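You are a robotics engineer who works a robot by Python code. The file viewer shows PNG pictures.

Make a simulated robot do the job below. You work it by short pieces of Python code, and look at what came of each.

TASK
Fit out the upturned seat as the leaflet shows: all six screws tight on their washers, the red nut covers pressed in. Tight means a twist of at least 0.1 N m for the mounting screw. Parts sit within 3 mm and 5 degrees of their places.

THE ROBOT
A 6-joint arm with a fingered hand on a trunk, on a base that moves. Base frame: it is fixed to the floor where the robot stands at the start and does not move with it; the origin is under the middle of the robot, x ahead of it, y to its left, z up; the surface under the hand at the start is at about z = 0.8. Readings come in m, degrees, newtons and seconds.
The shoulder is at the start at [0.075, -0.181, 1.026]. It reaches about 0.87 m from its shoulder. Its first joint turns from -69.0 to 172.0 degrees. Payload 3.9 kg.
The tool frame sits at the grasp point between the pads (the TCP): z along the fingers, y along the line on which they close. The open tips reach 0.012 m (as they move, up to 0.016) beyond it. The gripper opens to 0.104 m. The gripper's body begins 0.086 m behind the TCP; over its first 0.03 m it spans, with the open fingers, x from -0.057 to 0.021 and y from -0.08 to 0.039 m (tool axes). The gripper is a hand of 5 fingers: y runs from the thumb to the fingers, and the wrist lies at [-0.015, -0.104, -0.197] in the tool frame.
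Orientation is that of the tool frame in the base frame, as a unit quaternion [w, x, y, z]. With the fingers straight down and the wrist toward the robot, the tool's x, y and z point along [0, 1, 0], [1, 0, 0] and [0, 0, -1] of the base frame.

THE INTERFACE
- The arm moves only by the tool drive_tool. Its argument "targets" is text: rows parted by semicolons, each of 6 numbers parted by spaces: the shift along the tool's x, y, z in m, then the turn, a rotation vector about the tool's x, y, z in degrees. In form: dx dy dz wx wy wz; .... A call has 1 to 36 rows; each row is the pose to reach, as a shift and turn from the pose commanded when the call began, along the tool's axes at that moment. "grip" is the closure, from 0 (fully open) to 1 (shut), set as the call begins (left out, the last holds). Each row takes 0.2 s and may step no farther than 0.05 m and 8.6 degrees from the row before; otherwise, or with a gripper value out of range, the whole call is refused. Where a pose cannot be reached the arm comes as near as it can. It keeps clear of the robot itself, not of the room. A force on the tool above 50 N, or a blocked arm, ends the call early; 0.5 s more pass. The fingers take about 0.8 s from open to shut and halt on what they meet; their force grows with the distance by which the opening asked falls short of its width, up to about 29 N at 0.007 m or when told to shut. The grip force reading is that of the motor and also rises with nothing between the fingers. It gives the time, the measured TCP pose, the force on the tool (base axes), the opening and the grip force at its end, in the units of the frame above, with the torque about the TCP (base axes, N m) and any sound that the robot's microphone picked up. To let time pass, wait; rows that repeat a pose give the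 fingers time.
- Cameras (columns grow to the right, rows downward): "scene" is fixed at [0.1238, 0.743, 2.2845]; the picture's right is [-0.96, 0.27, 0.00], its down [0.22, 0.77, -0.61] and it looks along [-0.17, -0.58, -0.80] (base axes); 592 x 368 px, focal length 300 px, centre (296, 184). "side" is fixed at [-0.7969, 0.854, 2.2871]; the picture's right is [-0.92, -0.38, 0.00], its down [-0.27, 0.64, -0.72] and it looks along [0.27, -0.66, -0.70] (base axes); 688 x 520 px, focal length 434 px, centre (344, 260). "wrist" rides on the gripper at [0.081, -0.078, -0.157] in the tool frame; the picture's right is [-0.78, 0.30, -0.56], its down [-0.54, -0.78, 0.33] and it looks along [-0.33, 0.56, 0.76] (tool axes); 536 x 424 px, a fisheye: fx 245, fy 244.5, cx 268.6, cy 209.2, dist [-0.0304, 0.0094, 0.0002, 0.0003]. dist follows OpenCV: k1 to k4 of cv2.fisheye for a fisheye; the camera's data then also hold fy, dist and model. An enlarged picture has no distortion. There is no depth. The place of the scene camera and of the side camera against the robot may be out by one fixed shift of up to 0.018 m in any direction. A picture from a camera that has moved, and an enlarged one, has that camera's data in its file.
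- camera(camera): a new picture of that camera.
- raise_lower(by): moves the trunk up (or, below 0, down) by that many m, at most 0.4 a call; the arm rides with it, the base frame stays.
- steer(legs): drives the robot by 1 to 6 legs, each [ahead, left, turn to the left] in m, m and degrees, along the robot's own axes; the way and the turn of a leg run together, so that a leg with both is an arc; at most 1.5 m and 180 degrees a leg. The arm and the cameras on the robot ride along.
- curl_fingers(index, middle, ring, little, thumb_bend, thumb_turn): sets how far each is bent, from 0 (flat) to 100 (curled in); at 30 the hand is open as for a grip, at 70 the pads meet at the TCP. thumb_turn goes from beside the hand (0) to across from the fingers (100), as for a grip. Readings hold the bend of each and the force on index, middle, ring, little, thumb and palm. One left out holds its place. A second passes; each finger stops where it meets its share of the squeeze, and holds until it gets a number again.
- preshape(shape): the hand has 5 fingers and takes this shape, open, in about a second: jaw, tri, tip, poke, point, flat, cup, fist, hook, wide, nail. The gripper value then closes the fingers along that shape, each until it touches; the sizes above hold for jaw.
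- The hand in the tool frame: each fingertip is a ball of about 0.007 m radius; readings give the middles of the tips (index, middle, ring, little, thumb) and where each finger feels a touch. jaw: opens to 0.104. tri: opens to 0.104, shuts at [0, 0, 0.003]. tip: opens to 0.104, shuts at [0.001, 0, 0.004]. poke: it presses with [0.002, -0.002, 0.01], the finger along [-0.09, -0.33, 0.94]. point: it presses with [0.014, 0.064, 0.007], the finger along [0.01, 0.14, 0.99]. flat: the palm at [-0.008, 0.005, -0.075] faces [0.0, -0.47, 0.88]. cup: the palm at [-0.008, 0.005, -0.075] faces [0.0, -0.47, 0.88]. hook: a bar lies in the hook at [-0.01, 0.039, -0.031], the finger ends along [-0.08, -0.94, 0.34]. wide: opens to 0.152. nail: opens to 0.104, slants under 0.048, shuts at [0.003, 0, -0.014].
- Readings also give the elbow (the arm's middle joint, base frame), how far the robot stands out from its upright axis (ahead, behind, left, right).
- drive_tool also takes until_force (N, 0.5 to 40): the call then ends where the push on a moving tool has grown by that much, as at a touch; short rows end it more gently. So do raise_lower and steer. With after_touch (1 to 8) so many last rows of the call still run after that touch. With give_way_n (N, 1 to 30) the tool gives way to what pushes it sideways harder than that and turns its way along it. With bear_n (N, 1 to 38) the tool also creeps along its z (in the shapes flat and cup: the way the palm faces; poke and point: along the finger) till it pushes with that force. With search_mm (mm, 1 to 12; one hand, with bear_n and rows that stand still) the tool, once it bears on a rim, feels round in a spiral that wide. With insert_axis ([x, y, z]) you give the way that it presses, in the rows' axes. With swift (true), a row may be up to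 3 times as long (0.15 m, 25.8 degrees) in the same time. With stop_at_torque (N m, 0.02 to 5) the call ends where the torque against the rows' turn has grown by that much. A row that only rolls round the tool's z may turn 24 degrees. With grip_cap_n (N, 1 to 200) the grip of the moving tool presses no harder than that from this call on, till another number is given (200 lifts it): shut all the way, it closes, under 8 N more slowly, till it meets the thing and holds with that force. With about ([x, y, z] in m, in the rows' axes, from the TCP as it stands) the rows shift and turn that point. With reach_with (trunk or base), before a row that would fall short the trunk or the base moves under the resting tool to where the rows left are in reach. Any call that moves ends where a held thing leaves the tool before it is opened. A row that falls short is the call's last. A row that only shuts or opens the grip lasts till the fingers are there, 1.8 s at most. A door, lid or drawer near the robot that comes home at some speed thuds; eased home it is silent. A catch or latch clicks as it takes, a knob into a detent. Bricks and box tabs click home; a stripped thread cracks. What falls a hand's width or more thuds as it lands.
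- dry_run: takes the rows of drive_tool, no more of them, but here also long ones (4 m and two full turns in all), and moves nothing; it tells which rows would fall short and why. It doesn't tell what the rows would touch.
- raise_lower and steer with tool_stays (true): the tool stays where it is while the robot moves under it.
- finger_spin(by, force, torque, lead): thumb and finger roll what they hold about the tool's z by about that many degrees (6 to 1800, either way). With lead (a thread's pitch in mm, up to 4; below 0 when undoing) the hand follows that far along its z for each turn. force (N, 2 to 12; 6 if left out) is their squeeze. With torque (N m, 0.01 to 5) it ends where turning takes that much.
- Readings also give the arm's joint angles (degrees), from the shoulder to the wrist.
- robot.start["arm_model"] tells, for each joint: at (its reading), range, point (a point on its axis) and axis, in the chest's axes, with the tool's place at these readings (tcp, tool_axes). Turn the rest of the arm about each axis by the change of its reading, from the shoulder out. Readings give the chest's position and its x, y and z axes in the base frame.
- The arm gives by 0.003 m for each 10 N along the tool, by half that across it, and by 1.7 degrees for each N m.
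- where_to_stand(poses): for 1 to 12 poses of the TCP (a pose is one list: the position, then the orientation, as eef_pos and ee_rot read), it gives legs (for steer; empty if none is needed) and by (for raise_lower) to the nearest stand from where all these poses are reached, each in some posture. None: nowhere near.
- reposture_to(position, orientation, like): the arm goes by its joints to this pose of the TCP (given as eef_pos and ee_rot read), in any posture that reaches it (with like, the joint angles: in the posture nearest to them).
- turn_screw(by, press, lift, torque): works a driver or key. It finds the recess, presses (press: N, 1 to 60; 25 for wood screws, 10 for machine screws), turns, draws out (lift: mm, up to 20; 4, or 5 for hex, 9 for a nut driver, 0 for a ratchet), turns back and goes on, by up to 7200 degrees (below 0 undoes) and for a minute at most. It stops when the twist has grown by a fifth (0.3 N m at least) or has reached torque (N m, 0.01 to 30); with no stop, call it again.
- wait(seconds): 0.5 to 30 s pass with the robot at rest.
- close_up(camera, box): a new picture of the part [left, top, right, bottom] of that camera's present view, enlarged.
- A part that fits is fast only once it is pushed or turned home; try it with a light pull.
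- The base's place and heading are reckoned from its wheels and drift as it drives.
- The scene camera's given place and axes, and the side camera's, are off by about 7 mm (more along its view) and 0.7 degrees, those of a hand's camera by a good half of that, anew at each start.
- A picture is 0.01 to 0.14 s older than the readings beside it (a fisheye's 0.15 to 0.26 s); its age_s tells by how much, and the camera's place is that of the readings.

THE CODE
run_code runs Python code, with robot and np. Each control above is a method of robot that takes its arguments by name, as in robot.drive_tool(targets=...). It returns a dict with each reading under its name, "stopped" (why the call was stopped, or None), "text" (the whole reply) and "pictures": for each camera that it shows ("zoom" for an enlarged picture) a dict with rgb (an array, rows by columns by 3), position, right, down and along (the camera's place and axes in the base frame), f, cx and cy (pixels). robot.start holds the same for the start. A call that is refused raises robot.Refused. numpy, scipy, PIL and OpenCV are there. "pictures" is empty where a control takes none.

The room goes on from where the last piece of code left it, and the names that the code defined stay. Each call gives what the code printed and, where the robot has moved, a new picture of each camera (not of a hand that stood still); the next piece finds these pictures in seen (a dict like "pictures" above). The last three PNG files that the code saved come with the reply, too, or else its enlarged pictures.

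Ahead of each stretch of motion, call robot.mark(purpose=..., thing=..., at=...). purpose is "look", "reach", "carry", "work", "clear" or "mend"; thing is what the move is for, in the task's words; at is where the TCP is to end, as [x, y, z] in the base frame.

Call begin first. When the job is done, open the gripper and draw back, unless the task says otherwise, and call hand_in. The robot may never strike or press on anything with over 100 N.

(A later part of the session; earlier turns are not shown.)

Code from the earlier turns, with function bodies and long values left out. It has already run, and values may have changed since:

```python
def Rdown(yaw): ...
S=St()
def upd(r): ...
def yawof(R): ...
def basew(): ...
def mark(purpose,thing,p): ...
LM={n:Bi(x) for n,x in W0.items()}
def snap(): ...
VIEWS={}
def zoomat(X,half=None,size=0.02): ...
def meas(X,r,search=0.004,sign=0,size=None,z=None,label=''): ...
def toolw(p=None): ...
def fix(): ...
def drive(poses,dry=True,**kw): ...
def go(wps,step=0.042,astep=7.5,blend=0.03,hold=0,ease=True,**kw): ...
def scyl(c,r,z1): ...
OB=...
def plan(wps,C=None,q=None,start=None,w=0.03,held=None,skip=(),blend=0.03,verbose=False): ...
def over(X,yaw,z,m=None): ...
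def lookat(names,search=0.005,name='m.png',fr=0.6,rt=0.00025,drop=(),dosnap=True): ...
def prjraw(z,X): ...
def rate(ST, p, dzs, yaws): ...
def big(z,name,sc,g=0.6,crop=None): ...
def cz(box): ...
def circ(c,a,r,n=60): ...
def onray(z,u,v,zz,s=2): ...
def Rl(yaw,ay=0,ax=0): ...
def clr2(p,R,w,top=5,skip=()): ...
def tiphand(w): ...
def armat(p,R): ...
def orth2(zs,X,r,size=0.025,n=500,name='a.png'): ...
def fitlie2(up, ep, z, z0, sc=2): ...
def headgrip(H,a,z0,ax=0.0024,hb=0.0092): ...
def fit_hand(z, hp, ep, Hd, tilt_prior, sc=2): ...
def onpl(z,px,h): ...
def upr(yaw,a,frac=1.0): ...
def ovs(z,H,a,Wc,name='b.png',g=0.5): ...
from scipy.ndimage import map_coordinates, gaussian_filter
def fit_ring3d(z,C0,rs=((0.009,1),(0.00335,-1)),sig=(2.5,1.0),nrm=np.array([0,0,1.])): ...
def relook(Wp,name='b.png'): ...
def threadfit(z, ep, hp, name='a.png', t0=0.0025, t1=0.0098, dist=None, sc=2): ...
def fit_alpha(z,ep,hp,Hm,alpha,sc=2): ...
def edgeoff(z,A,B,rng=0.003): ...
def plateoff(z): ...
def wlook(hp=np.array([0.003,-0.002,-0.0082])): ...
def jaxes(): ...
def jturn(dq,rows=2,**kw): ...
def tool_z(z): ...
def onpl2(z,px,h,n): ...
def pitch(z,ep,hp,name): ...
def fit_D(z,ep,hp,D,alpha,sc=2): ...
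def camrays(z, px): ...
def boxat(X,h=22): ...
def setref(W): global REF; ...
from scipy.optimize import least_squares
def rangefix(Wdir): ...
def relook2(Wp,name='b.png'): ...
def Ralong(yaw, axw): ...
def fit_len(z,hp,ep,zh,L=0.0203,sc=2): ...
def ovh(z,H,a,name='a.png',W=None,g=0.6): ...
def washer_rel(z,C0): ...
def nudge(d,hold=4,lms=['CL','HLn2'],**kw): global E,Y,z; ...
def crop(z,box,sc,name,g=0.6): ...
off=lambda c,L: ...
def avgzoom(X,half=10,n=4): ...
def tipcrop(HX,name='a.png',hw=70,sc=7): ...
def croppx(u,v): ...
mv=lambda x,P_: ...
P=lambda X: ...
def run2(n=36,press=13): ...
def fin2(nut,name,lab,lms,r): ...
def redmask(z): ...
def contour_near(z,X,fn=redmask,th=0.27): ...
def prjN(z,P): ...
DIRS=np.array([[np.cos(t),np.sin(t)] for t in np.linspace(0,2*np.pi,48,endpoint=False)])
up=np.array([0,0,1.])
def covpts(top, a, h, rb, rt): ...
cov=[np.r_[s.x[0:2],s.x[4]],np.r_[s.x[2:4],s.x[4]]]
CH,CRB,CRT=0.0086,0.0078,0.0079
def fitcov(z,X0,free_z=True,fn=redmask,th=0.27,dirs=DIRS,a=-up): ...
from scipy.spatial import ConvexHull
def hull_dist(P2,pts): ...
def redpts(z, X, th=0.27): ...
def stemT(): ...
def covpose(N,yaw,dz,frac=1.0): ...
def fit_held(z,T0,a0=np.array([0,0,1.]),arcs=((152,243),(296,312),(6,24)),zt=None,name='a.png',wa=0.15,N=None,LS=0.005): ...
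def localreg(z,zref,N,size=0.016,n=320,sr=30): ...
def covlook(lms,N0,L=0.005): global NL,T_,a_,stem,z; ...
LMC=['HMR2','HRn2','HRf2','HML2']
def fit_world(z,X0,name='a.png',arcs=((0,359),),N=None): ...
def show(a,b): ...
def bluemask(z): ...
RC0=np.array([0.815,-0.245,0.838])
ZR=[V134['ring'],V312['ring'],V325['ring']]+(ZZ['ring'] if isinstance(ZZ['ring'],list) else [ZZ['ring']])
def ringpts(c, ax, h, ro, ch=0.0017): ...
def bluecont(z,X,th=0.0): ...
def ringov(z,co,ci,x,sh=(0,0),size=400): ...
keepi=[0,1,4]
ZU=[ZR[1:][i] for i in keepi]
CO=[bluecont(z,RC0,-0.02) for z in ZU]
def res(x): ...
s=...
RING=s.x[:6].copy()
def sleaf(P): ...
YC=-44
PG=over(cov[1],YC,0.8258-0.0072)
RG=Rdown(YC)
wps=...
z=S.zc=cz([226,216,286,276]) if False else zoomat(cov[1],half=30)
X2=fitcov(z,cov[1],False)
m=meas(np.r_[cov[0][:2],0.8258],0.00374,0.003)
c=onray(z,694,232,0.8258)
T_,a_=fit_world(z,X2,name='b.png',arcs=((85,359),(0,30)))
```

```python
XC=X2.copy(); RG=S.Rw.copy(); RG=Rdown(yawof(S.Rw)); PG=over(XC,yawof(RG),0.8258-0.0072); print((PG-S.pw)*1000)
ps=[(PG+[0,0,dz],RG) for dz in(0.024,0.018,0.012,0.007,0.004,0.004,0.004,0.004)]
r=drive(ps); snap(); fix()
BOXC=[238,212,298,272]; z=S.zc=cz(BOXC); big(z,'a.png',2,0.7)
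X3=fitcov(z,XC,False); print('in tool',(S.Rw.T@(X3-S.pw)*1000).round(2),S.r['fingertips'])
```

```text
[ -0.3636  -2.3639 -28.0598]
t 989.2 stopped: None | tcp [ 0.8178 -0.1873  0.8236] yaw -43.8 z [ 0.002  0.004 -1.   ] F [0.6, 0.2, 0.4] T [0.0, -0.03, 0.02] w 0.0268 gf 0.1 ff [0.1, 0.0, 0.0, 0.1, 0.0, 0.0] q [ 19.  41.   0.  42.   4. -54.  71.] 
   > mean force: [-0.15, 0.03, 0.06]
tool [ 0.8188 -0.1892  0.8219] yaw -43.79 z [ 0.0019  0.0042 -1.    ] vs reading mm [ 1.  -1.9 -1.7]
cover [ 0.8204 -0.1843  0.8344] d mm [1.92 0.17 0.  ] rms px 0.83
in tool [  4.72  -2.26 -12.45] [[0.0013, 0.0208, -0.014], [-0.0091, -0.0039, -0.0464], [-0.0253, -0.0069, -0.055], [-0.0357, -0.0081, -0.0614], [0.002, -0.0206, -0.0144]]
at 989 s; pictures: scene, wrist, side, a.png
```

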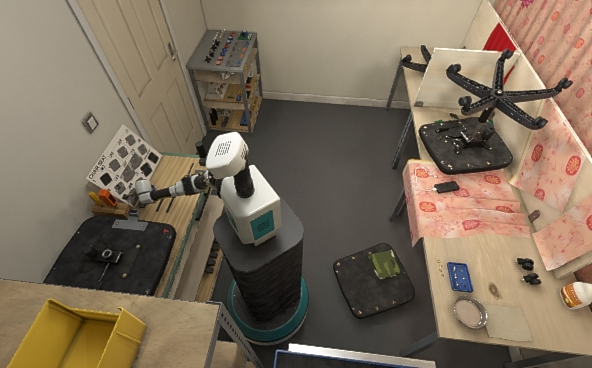

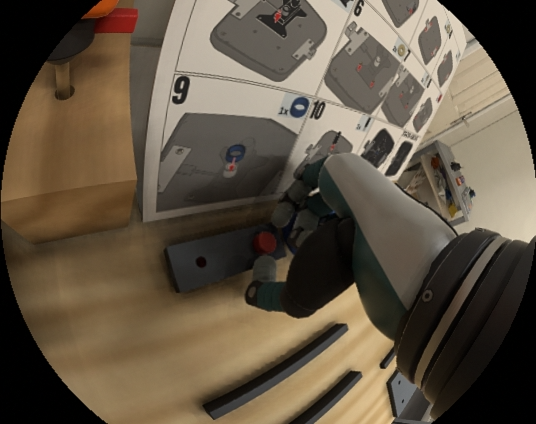

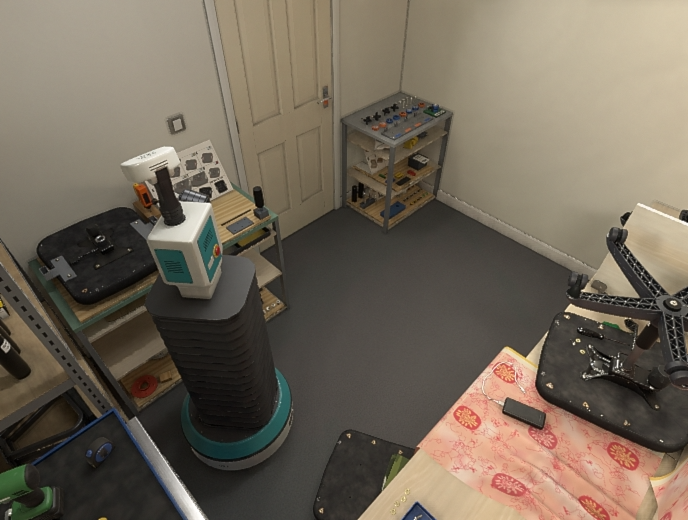

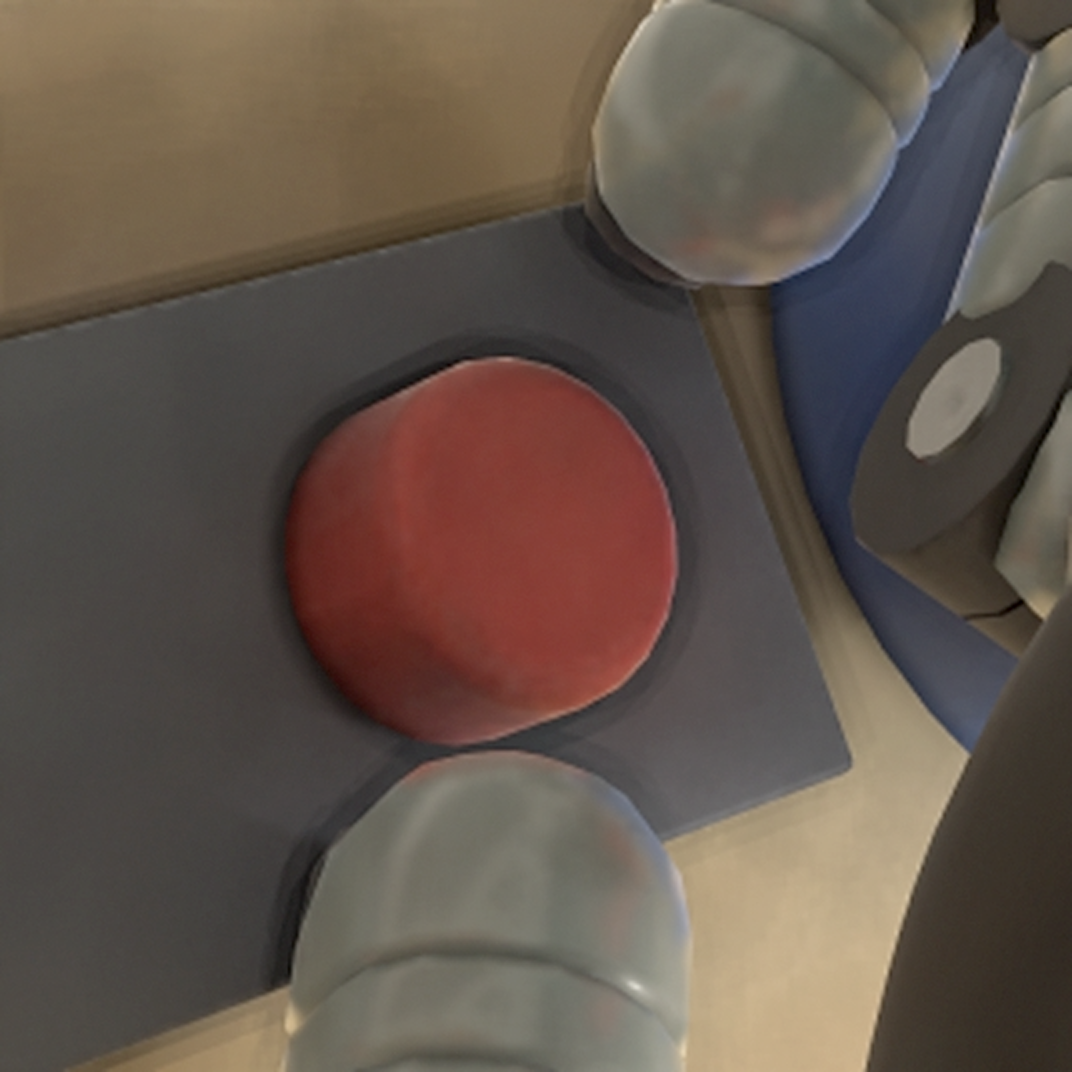

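```python
p=S.pw+[0.0002,0.0022,0]; R0=S.Rw.copy()
ps=[(p,R0)]*2+[(p-[0,0,0.0008*k],R0) for k in range(1,9)]
r=drive(ps,dry=False,until_force=1.5); snap(); fix()
z=S.zc=cz(BOXC); big(z,'a.png',2,0.7)
X3=fitcov(z,np.r_[XC[:2],S.pw[2]+0.0072+0.0086],False); X4=fitcov(z,X3); print('in tool',(S.Rw.T@(X3-S.pw)*1000).round(2),(S.Rw.T@(X4-S.pw)*1000).round(2),S.r['fingertips'])
```

```text
t 991.4 stopped: stopped in row 9: the force on the tool changed by as much as was asked; the commanded pose now lies on the row's line, as far along as the tool got | tcp [ 0.8177 -0.1858  0.821 ] yaw -43.8 z [ 0.002  0.004 -1.   ] F [1.7, -0.2, 2.0] T [-0.04, -0.01, 0.03] w 0.0273 gf 0.0 ff [2.1, 0.0, 0.1, 0.0, 0.0, 0.0] q [ 20.  40.   0.  41.   3. -53.  71.] 
   > touch: [[0.0058, 0.0175, -0.0066], -, -, -, -]
   > stopped in row 9: the force on the tool changed by as much as was asked; the commanded pose now lies on the row's line, as far along as the tool got
tool [ 0.8177 -0.1862  0.8195] yaw -43.83 z [ 0.0026  0.0063 -1.    ] vs reading mm [ 0.  -0.4 -1.5]
cover [ 0.819  -0.1834  0.8353] d mm [0.51 1.11 0.  ] rms px 0.96
cover [ 0.819  -0.184   0.8344] d mm [ 0.02 -0.65 -0.88] rms px 0.67
in tool [  2.98  -1.12 -15.78] [  2.53  -0.66 -14.9 ] [[0.0013, 0.0208, -0.014], [-0.0091, -0.0039, -0.0464], [-0.0253, -0.0069, -0.055], [-0.0357, -0.0081, -0.0614], [0.0021, -0.0222, -0.0146]]
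at 991 s; pictures: scene, wrist, side, a.png
```

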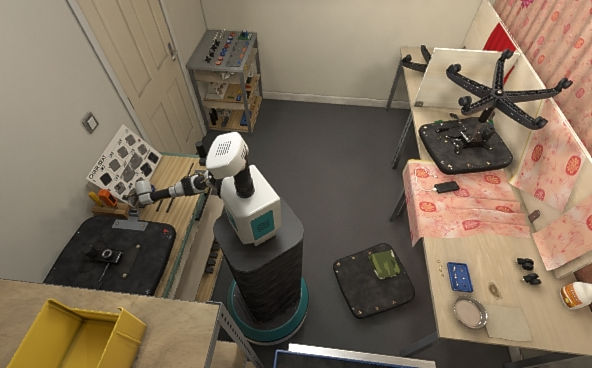

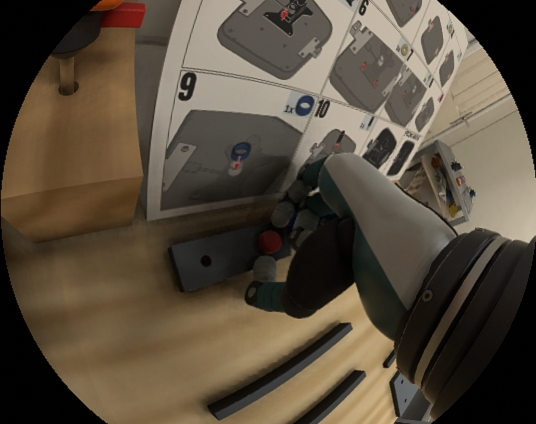

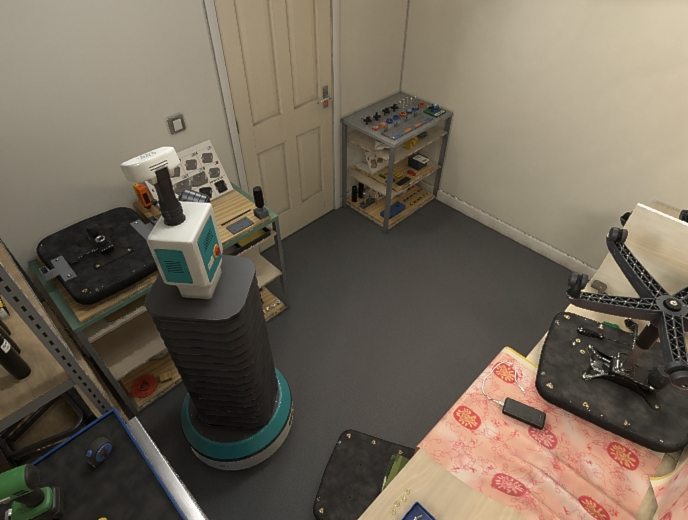

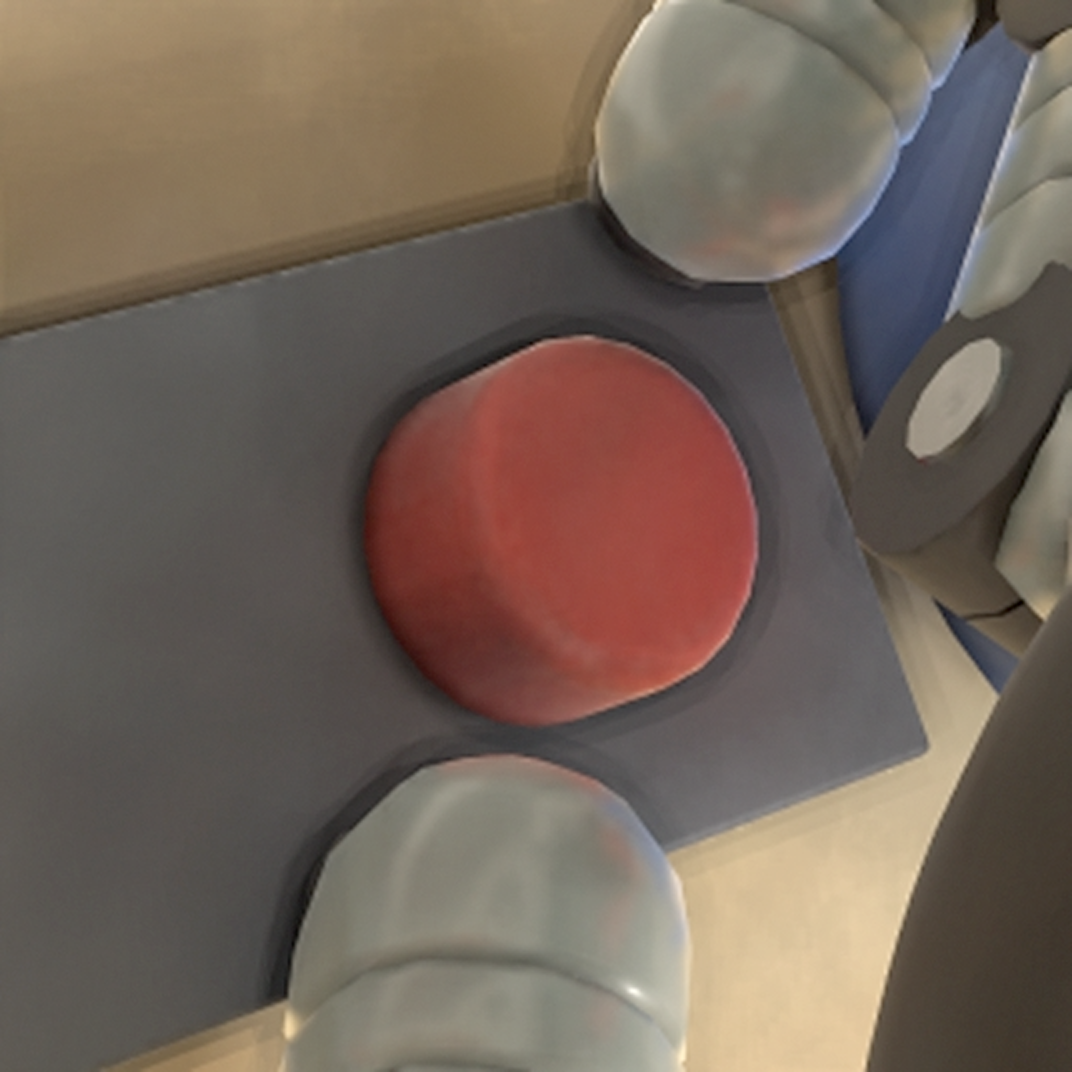

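```python
ZC0=z
r=drive([(S.pw,S.Rw)]*4,dry=False,bear_n=3); ff=r['finger forces']
r=drive([(S.pw,S.Rw)],dry=False,grip=1.0,grip_cap_n=5,bear_n=3)
snap(); fix(); z=S.zc=cz(BOXC); big(z,'a.png',2,0.7); print(S.r['fingertips'])
```

```text
t 992.4 stopped: None | tcp [ 0.8179 -0.1871  0.8204] yaw -43.8 z [ 0.003  0.002 -1.   ] F [0.9, 0.5, 1.9] T [-0.05, -0.03, 0.03] w 0.0266 gf 0.1 ff [2.7, 0.0, 0.1, 0.1, 0.2, 0.1] q [ 20.  40.   0.  41.   3. -53.  71.] 
   > mean force: [1.07, 0.64, 2.27]
   > touch: [[0.0062, 0.0165, -0.0071], -, -, -, -]
t 993.6 stopped: None | tcp [ 0.8175 -0.1868  0.8201] yaw -43.8 z [ 0.002  0.004 -1.   ] F [-0.8, -2.0, 3.0] T [-0.02, -0.02, 0.0] w 0.0126 gf 4.7 ff [6.2, 0.1, 0.0, 0.0, 3.4, 0.0] q [ 20.  40.   0.  41.   3. -53.  71.] 
   > touch: [[0.0048, 0.01, -0.0102], -, -, -, [0.0025, -0.0082, -0.0154]]
tool [ 0.8195 -0.1875  0.8193] yaw -43.91 z [ 0.0052  0.0038 -1.    ] vs reading mm [ 2.  -0.7 -0.7]
[[0.0023, 0.0115, -0.0146], [-0.0092, -0.0032, -0.0487], [-0.0244, -0.0071, -0.0571], [-0.0365, -0.0088, -0.0624], [0.0016, -0.0146, -0.0152]]
at 994 s; pictures: scene, wrist, side, a.png
```

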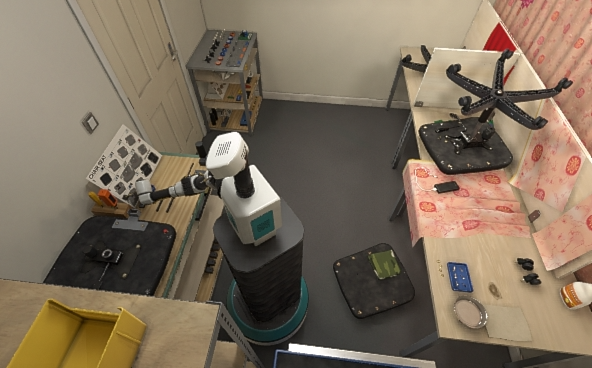

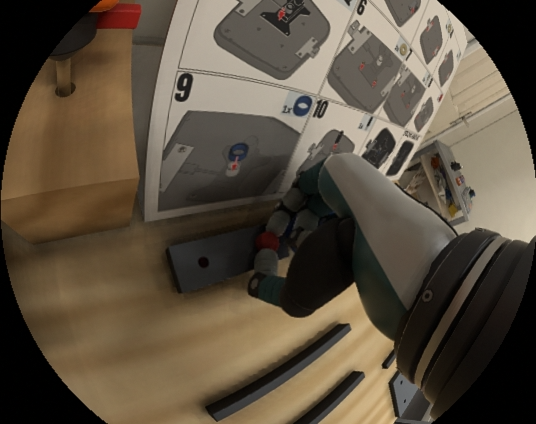

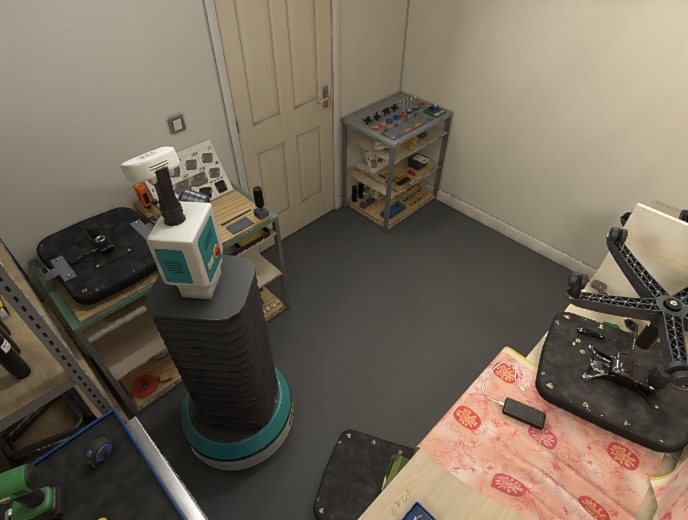

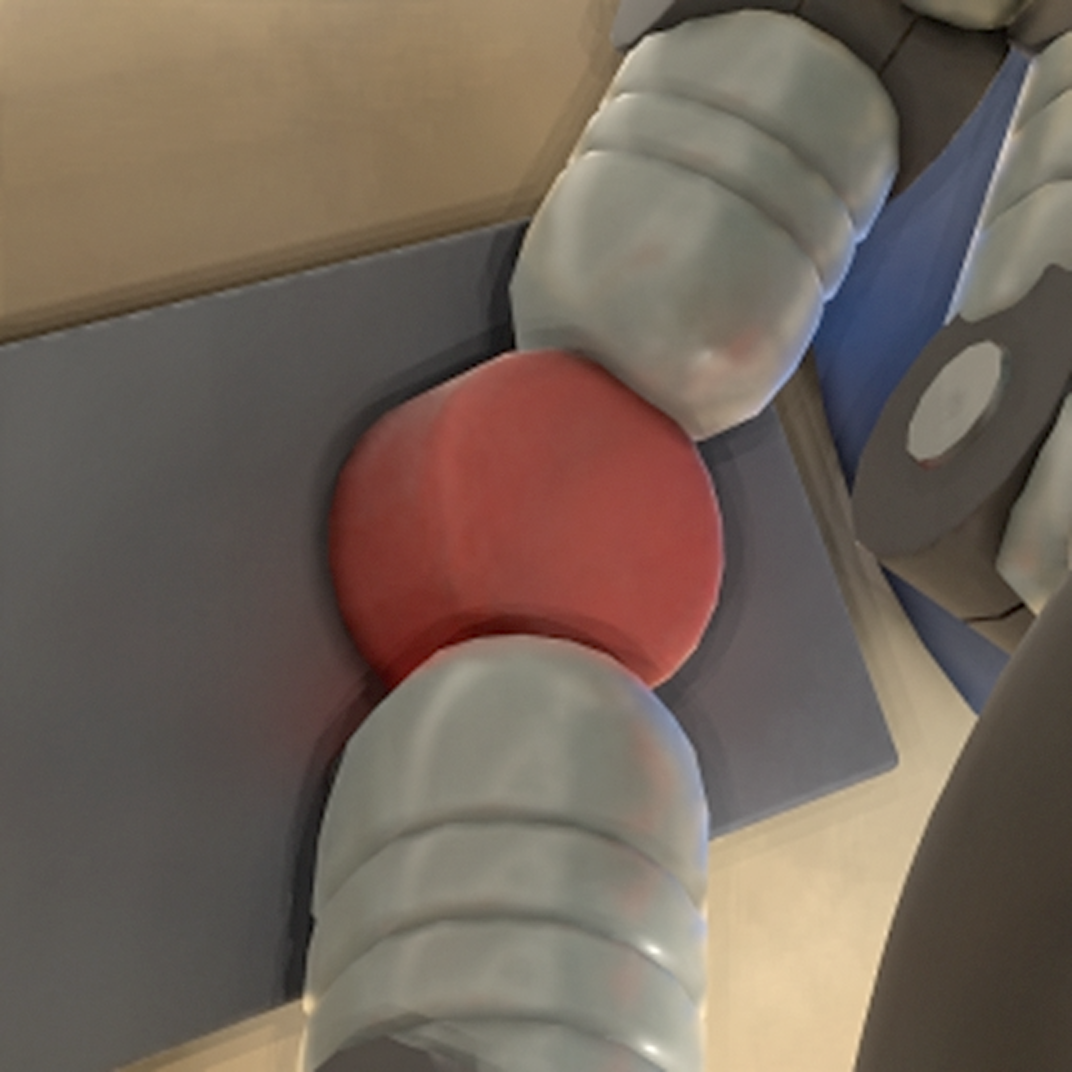

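```python
ZC1=z; ARN=((148,250),(325,359),(0,35))
T0=np.array([0.0035,-0.0015,-0.0153]); Ta,aa=fit_held(ZC1,T0,arcs=ARN,name='b.png'); BIAS=aa-toolw(VIEWS[ZC1['view']])[1].T@-up; print('bias',BIAS)
mark('carry','second red nut cover',LM['CL']+[0,0,-0.006])
p0,R0=S.pw.copy(),S.Rw.copy()
r=drive([(p0+[0,0,dz],R0) for dz in(0.002,0.005,0.009,0.014,0.02,0.024,0.024,0.024)],dry=False)
snap(); fix(); z=S.zc=cz(BOXC); T_,a_=fit_held(z,Ta,arcs=ARN,name='a.png'); print(S.r['fingertips'])
```

```text
top [  4.15  -1.9  -15.3 ] axis [ 0.018 -0.05   0.999] bottom [ 4.3  -2.34 -6.71] rms px 0.85 114 | world axis [-0.019  0.051 -0.998]
bias [ 0.0239 -0.0493 -0.0014]
t 995.3 stopped: None | tcp [ 0.8171 -0.1854  0.8427] yaw -43.8 z [ 0.002  0.004 -1.   ] F [1.0, -0.2, 1.2] T [0.0, 0.03, -0.02] w 0.0103 gf 4.8 ff [4.3, 0.0, 0.1, 0.0, 4.3, 0.1] q [ 16.  43.   0.  50.   6. -58.  71.] 
   > mean force: [0.07, 0.17, -0.02]
   > touch: [[0.0039, 0.0071, -0.0127], -, -, -, [0.0038, -0.0093, -0.0138]]
tool [ 0.8181 -0.187   0.8419] yaw -43.79 z [ 0.002   0.0038 -1.    ] vs reading mm [ 1.  -1.7 -0.7]
top [  4.49  -2.02 -15.3 ] axis [-0.007  0.074  0.997] bottom [ 4.43 -1.39 -6.72] rms px 1.02 114 | world axis [ 0.05  -0.052 -0.997]
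[[0.0043, 0.0127, -0.0136], [-0.0085, -0.003, -0.0576], [-0.0251, -0.0052, -0.063], [-0.0375, -0.0061, -0.0691], [0.0028, -0.0139, -0.0151]]
at 995 s; pictures: scene, wrist, side, b.png, a.png
```

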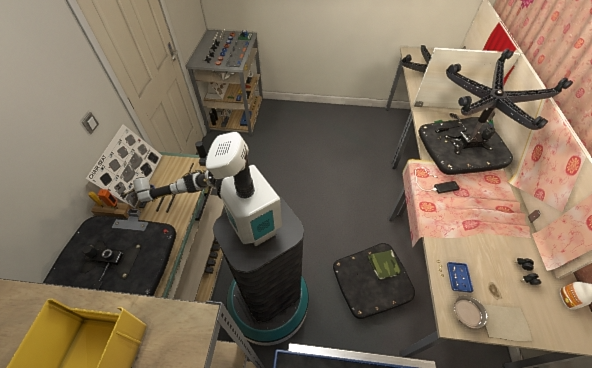

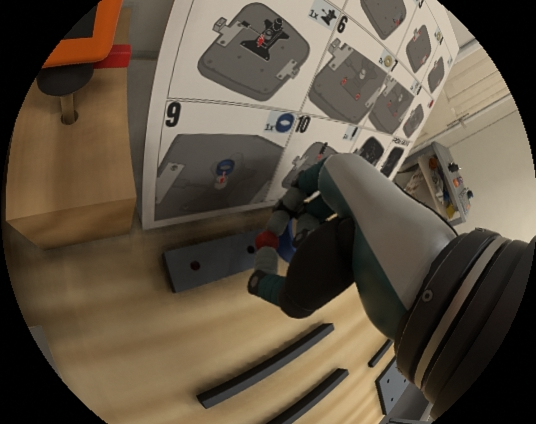

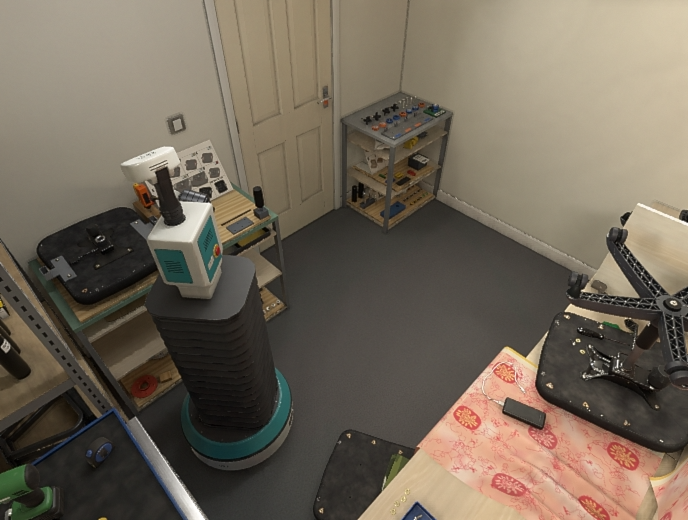

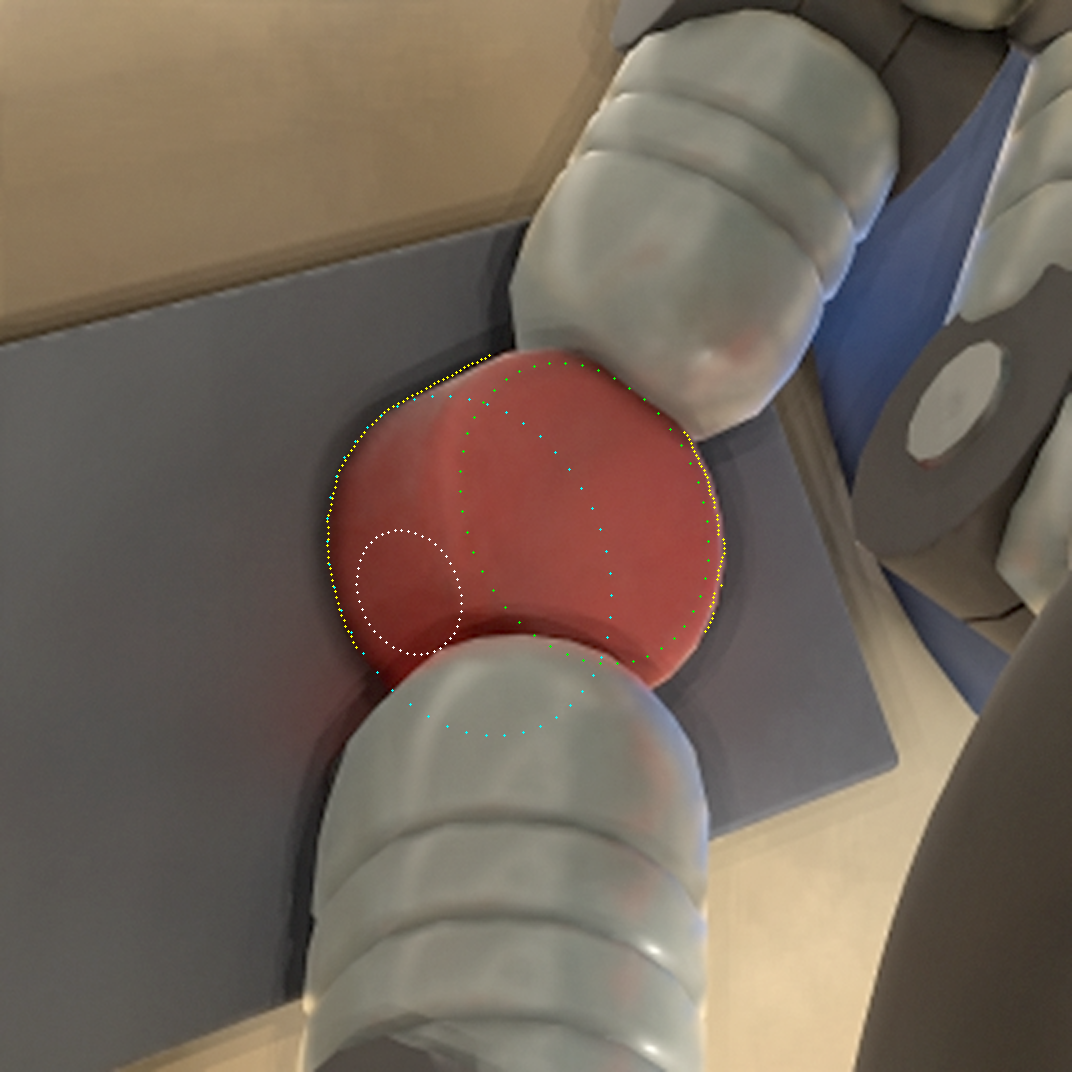

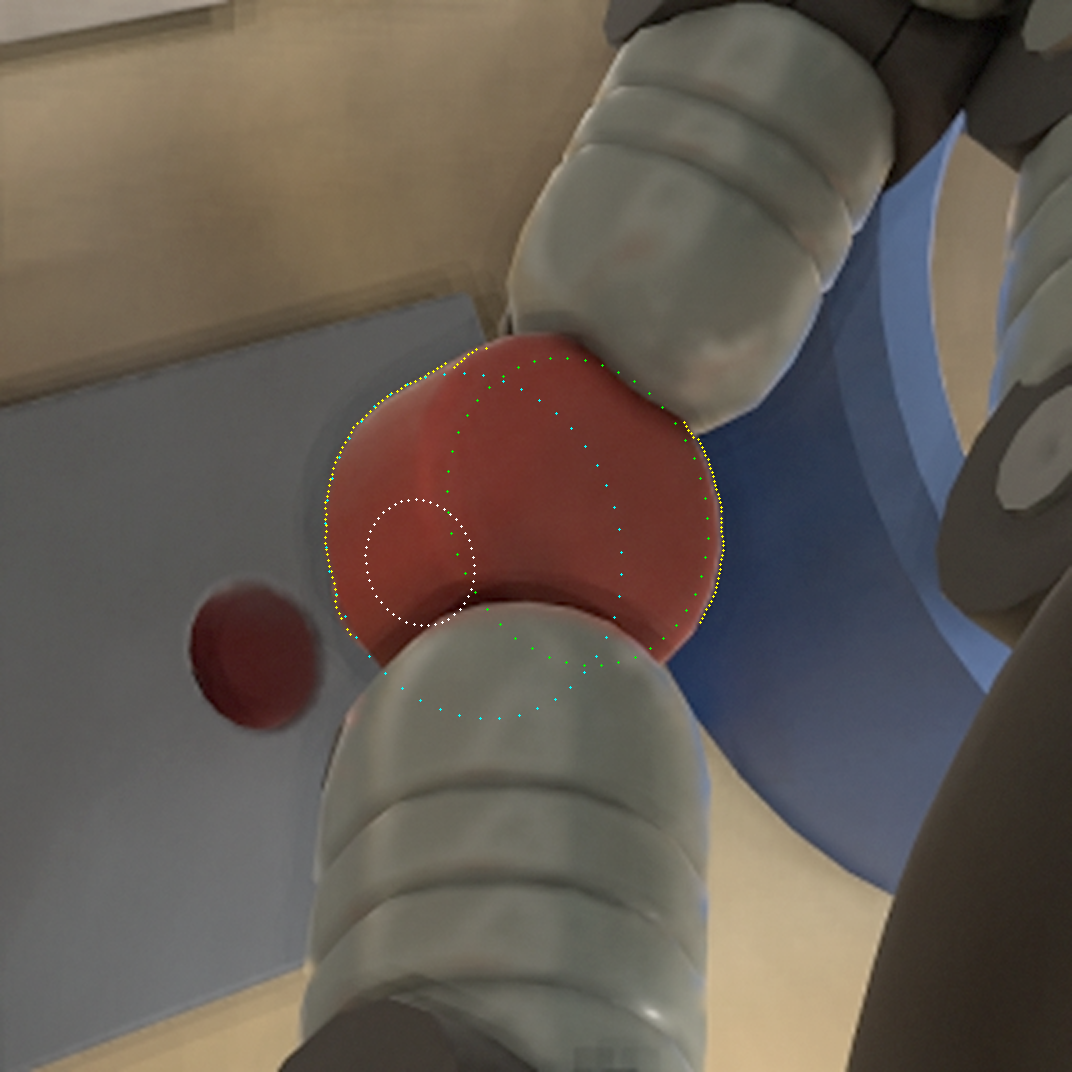

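```python
YN=90; N=LM['CL'].copy(); ZT=-0.0142
T_,a_=fit_held(S.zc,Ta,arcs=ARN,name=None,zt=ZT); at_=a_-BIAS; at_/=np.linalg.norm(at_); mid=T_+a_*CH/2; botT=mid+at_*CH/2; print(at_,botT)
Re=upr(YN,at_,0.4); pe=N+[0,0,0.017]-Re@botT
wps=[(S.pw+[-0.008,0.003,0.03],S.Rw),(np.array([0.755,-0.10,0.965]),Rdown(-30)),(np.array([0.715,0.10,0.98]),Rdown(12)),(np.array([0.645,0.31,0.955]),Rdown(YN-25)),(pe+[0.002,-0.004,0.012],Re),(pe,Re)]
print(plan(wps,w=0.008,skip=('cov2','covh','table')))
go(wps,step=0.042,astep=8,blend=0.03,hold=4,grip=1.0,grip_cap_n=2.5)
LMC=['HML2','HLn2','HLf2','HMR2']
lookat(LMC+['CL']); z=S.zc=cz(BOXC); T_,a_=fit_held(z,T_,arcs=ARN,name='a.png',zt=ZT,N=LM['CL']); print(S.r['fingertips'])
```

```text
top [  3.79  -2.36 -14.2 ] axis [0.015 0.224 0.974] bottom [ 3.92 -0.43 -5.82] rms px 1.19 112 | world axis [ 0.174 -0.141 -0.975]
[-0.0087  0.2701  0.9628] [ 0.0038 -0.0002 -0.0059]
n 22 margin 16 err 0.0001 elbow_z 1.04 maxdq 16 det -40..-11 q [ 35.  -7.   0.  71.  16. -85. -45.]
    seat 0.016(tip@21), leaf 0.035(hand3@0), ring 0.036(tip@0), tubeR 0.043(tip@5)
t 1001.0 stopped: None | tcp [0.5877 0.4068 0.9028] yaw 89.9 z [-0.009 -0.106 -0.994] F [1.1, 0.2, -0.3] T [-0.01, -0.02, 0.02] w 0.0107 gf 3.1 ff [2.7, 0.0, 0.0, 0.0, 2.8, 0.0] q [ 35.  -7.   0.  72.  16. -85. -45.] 
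   > mean force: [-0.08, -0.07, -0.04]
   > touch: [[0.003, 0.0059, -0.013], -, -, -, [0.0031, -0.0091, -0.0143]]
HML2 [-0.8 -0.5] r4.31 f0.97 | CL [-0.3 -0.8] r3.56 f0.68 | 
used ['HML2', 'CL'] | cmd [0.5875 0.4064 0.9043]
dc [0.23 6.79 2.67 3.99 7.1  2.92] sd [0.36 0.31 0.61 0.73 0.66 0.88] rms mm 0.05 tips [2.  0.8 1. ] T [ 1.7 -4.7 -0.  -0.   0.  17.9]
 view 343 dv [ 0.1   0.5   0.23  0.72 -0.25  0.2 ] rms 0.00 2
tool [0.588  0.4056 0.9039] yaw 89.91 z [-0.0087 -0.1069 -0.9942] vs reading mm [ 0.3 -1.2  1.1]
top [  4.03  -1.5  -14.2 ] axis [-0.094  0.055  0.994] bottom [ 3.22 -1.03 -5.65] rms px 0.99 108 | world axis [ 0.085 -0.052 -0.995]
   bottom-nut [ 1.04 -1.58 16.42] stem end-nut [ 1.47 -1.84 11.44]
[[0.0032, 0.0118, -0.0137], [-0.0096, -0.0028, -0.0532], [-0.0246, -0.006, -0.0593], [-0.0371, -0.0069, -0.0668], [0.0017, -0.0152, -0.0151]]
at 1001 s; pictures: scene, wrist, side, m.png, a.png
```

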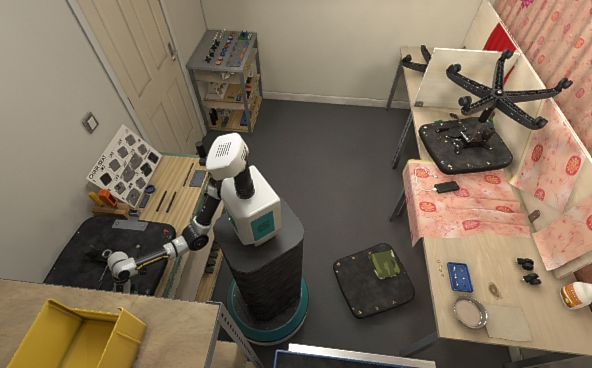

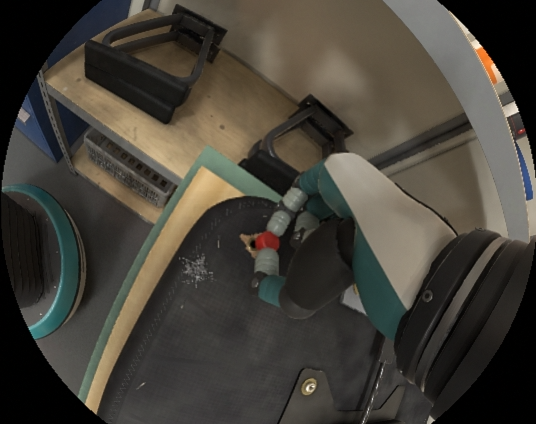

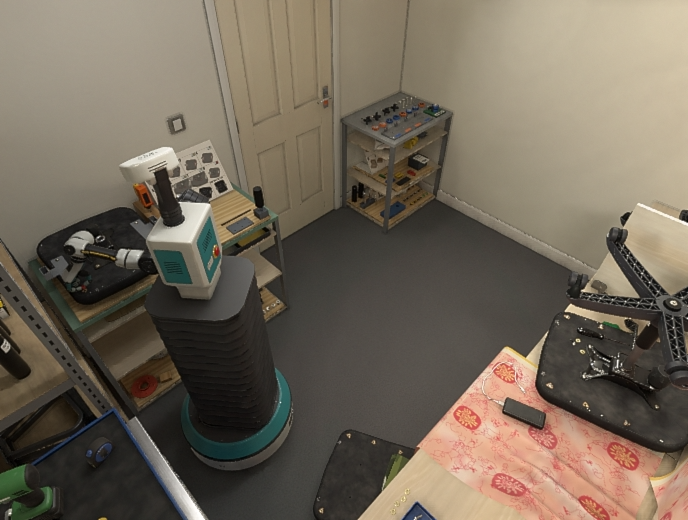

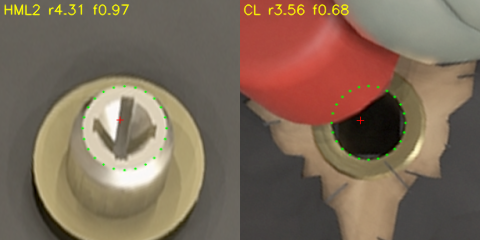

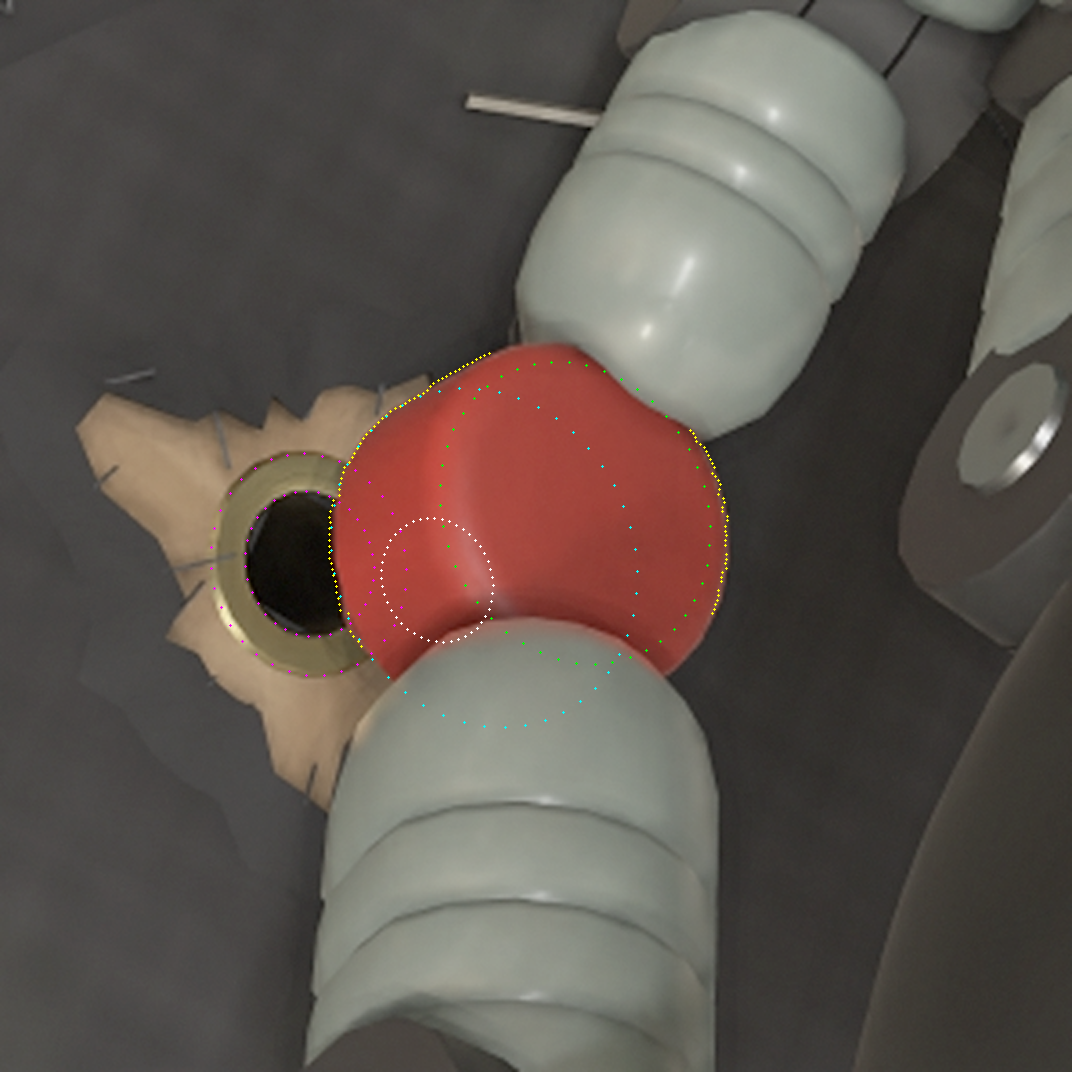

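```python
def edgepts_c(z,P2,arcs,sr):
    im=z['rgb'].astype('f4'); f_=gaussian_filter((im[...,0]-im[...,1])/(im[...,0]+im[...,1]+20),0.8); h=ConvexHull(P2); c0=P2.mean(0); pts=[]
    for an in np.concatenate([np.arange(a_,b_+0.1,1.5) for a_,b_ in arcs]):
        d=np.array([np.cos(np.radians(an)),np.sin(np.radians(an))]); den=h.equations[:,:2]@d; t=np.min((-(h.equations[:,:2]@c0+h.equations[:,2])/np.where(den>1e-9,den,np.nan))[den>1e-9])
        ts=t+np.arange(-sr,sr+0.01,0.25); v=map_coordinates(f_,(c0+ts[:,None]*d).T[::-1],order=1); g=-np.gradient(v); k=g.argmax()
        if g[k]>0.006 and 0<k<len(ts)-1: w=np.clip(g[max(0,k-5):k+6]-g[k]*0.4,0,None); pts.append(c0+d*(ts[max(0,k-5):k+6]@w/w.sum()))
    return np.array(pts)
pw_,Rw_=toolw(VIEWS[ZC0['view']]); X0=pw_+Rw_@np.array([0.0027,-0.0009,-0.0153])
pts=edgepts_c(ZC0,prjN(ZC0,covpts(X0,-up,CH,CRB,CRT)),((0,359),),6)
s=least_squares(lambda x:hull_dist(prjN(ZC0,covpts(X0+np.r_[x[:2],0],-up,x[2],x[3],x[4])),pts),[0,0,CH,CRB,CRT],x_scale=[1e-3]*5,loss='soft_l1'); print(s.x*1000,np.sqrt(np.mean(s.fun**2)))
CH,CRB,CRT=s.x[2:5]
ARN=((145,262),(325,359),(0,40))
for zz_,nm in((ZC1,None),(S.zc,'a.png')):
    for zt in(-0.0158,-0.0153,-0.0146):
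        T_,a_=fit_held(zz_,np.array([0.004,-0.0018,zt]),arcs=ARN,name=nm,zt=zt,N=LM['CL'] if nm else None)
```

```text
[0.0355 0.1957 7.8026 8.0503 8.0173] 1.0507924260147157
top [  4.56  -2.58 -15.8 ] axis [-0.013 -0.035  0.999] bottom [ 4.46 -2.85 -8.  ] rms px 0.69 127 | world axis [-0.029  0.019 -0.999]
top [  4.38  -2.34 -15.3 ] axis [-0.024 -0.021  1.   ] bottom [ 4.19 -2.5  -7.5 ] rms px 0.69 126 | world axis [-0.026  0.001 -1.   ]
top [  4.12  -2.02 -14.6 ] axis [-0.04   0.003  0.999] bottom [ 3.81 -2.   -6.8 ] rms px 0.79 126 | world axis [-0.021 -0.027 -0.999]
top [  4.86  -2.65 -15.8 ] axis [-0.111  0.033  0.993] bottom [ 4.   -2.39 -8.05] rms px 0.79 128 | world axis [ 0.102 -0.074 -0.992]
   bottom-nut [ 0.28 -2.67 18.95] stem end-nut [ 0.79 -3.04 13.99]
top [  4.66  -2.4  -15.3 ] axis [-0.117  0.046  0.992] bottom [ 3.75 -2.05 -7.56] rms px 0.81 127 | world axis [ 0.108 -0.061 -0.992]
   bottom-nut [ 0.53 -2.38 18.43] stem end-nut [ 1.07 -2.68 13.46]
top [  4.34  -2.02 -14.6 ] axis [-0.12   0.057  0.991] bottom [ 3.4  -1.58 -6.87] rms px 0.94 127 | world axis [ 0.112 -0.05  -0.993]
   bottom-nut [ 0.87 -1.98 17.68] stem end-nut [ 1.43 -2.23 12.72]
at 1001 s; pictures: a.png
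```

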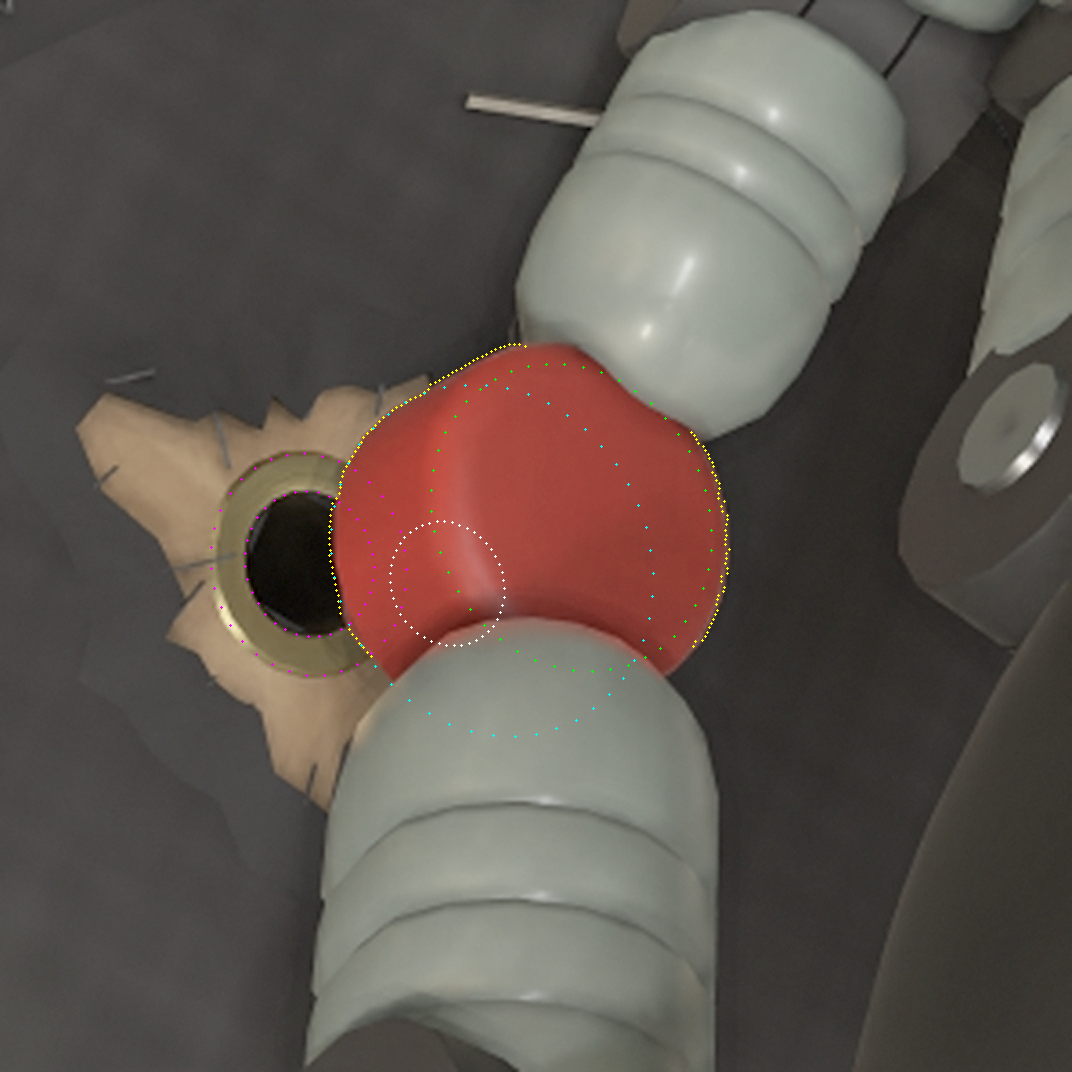

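```python
Xc=S.pw+S.Rw@np.array([0.004,-0.002,-0.011])
for cam,nm in(('scene','a.png'),('side','b.png')):
    c=prjraw(seen[cam],Xc); print(cam,c)
    zz=robot.close_up(camera=cam,box=[int(c[0])-10,int(c[1])-10,int(c[0])+10,int(c[1])+10])['pictures']['zoom']; big(zz,nm,2,0.7)
```

```text
scene [136.5524 295.6219]
side [ 81.976  289.8819]
at 1001 s; pictures: a.png, b.png
```

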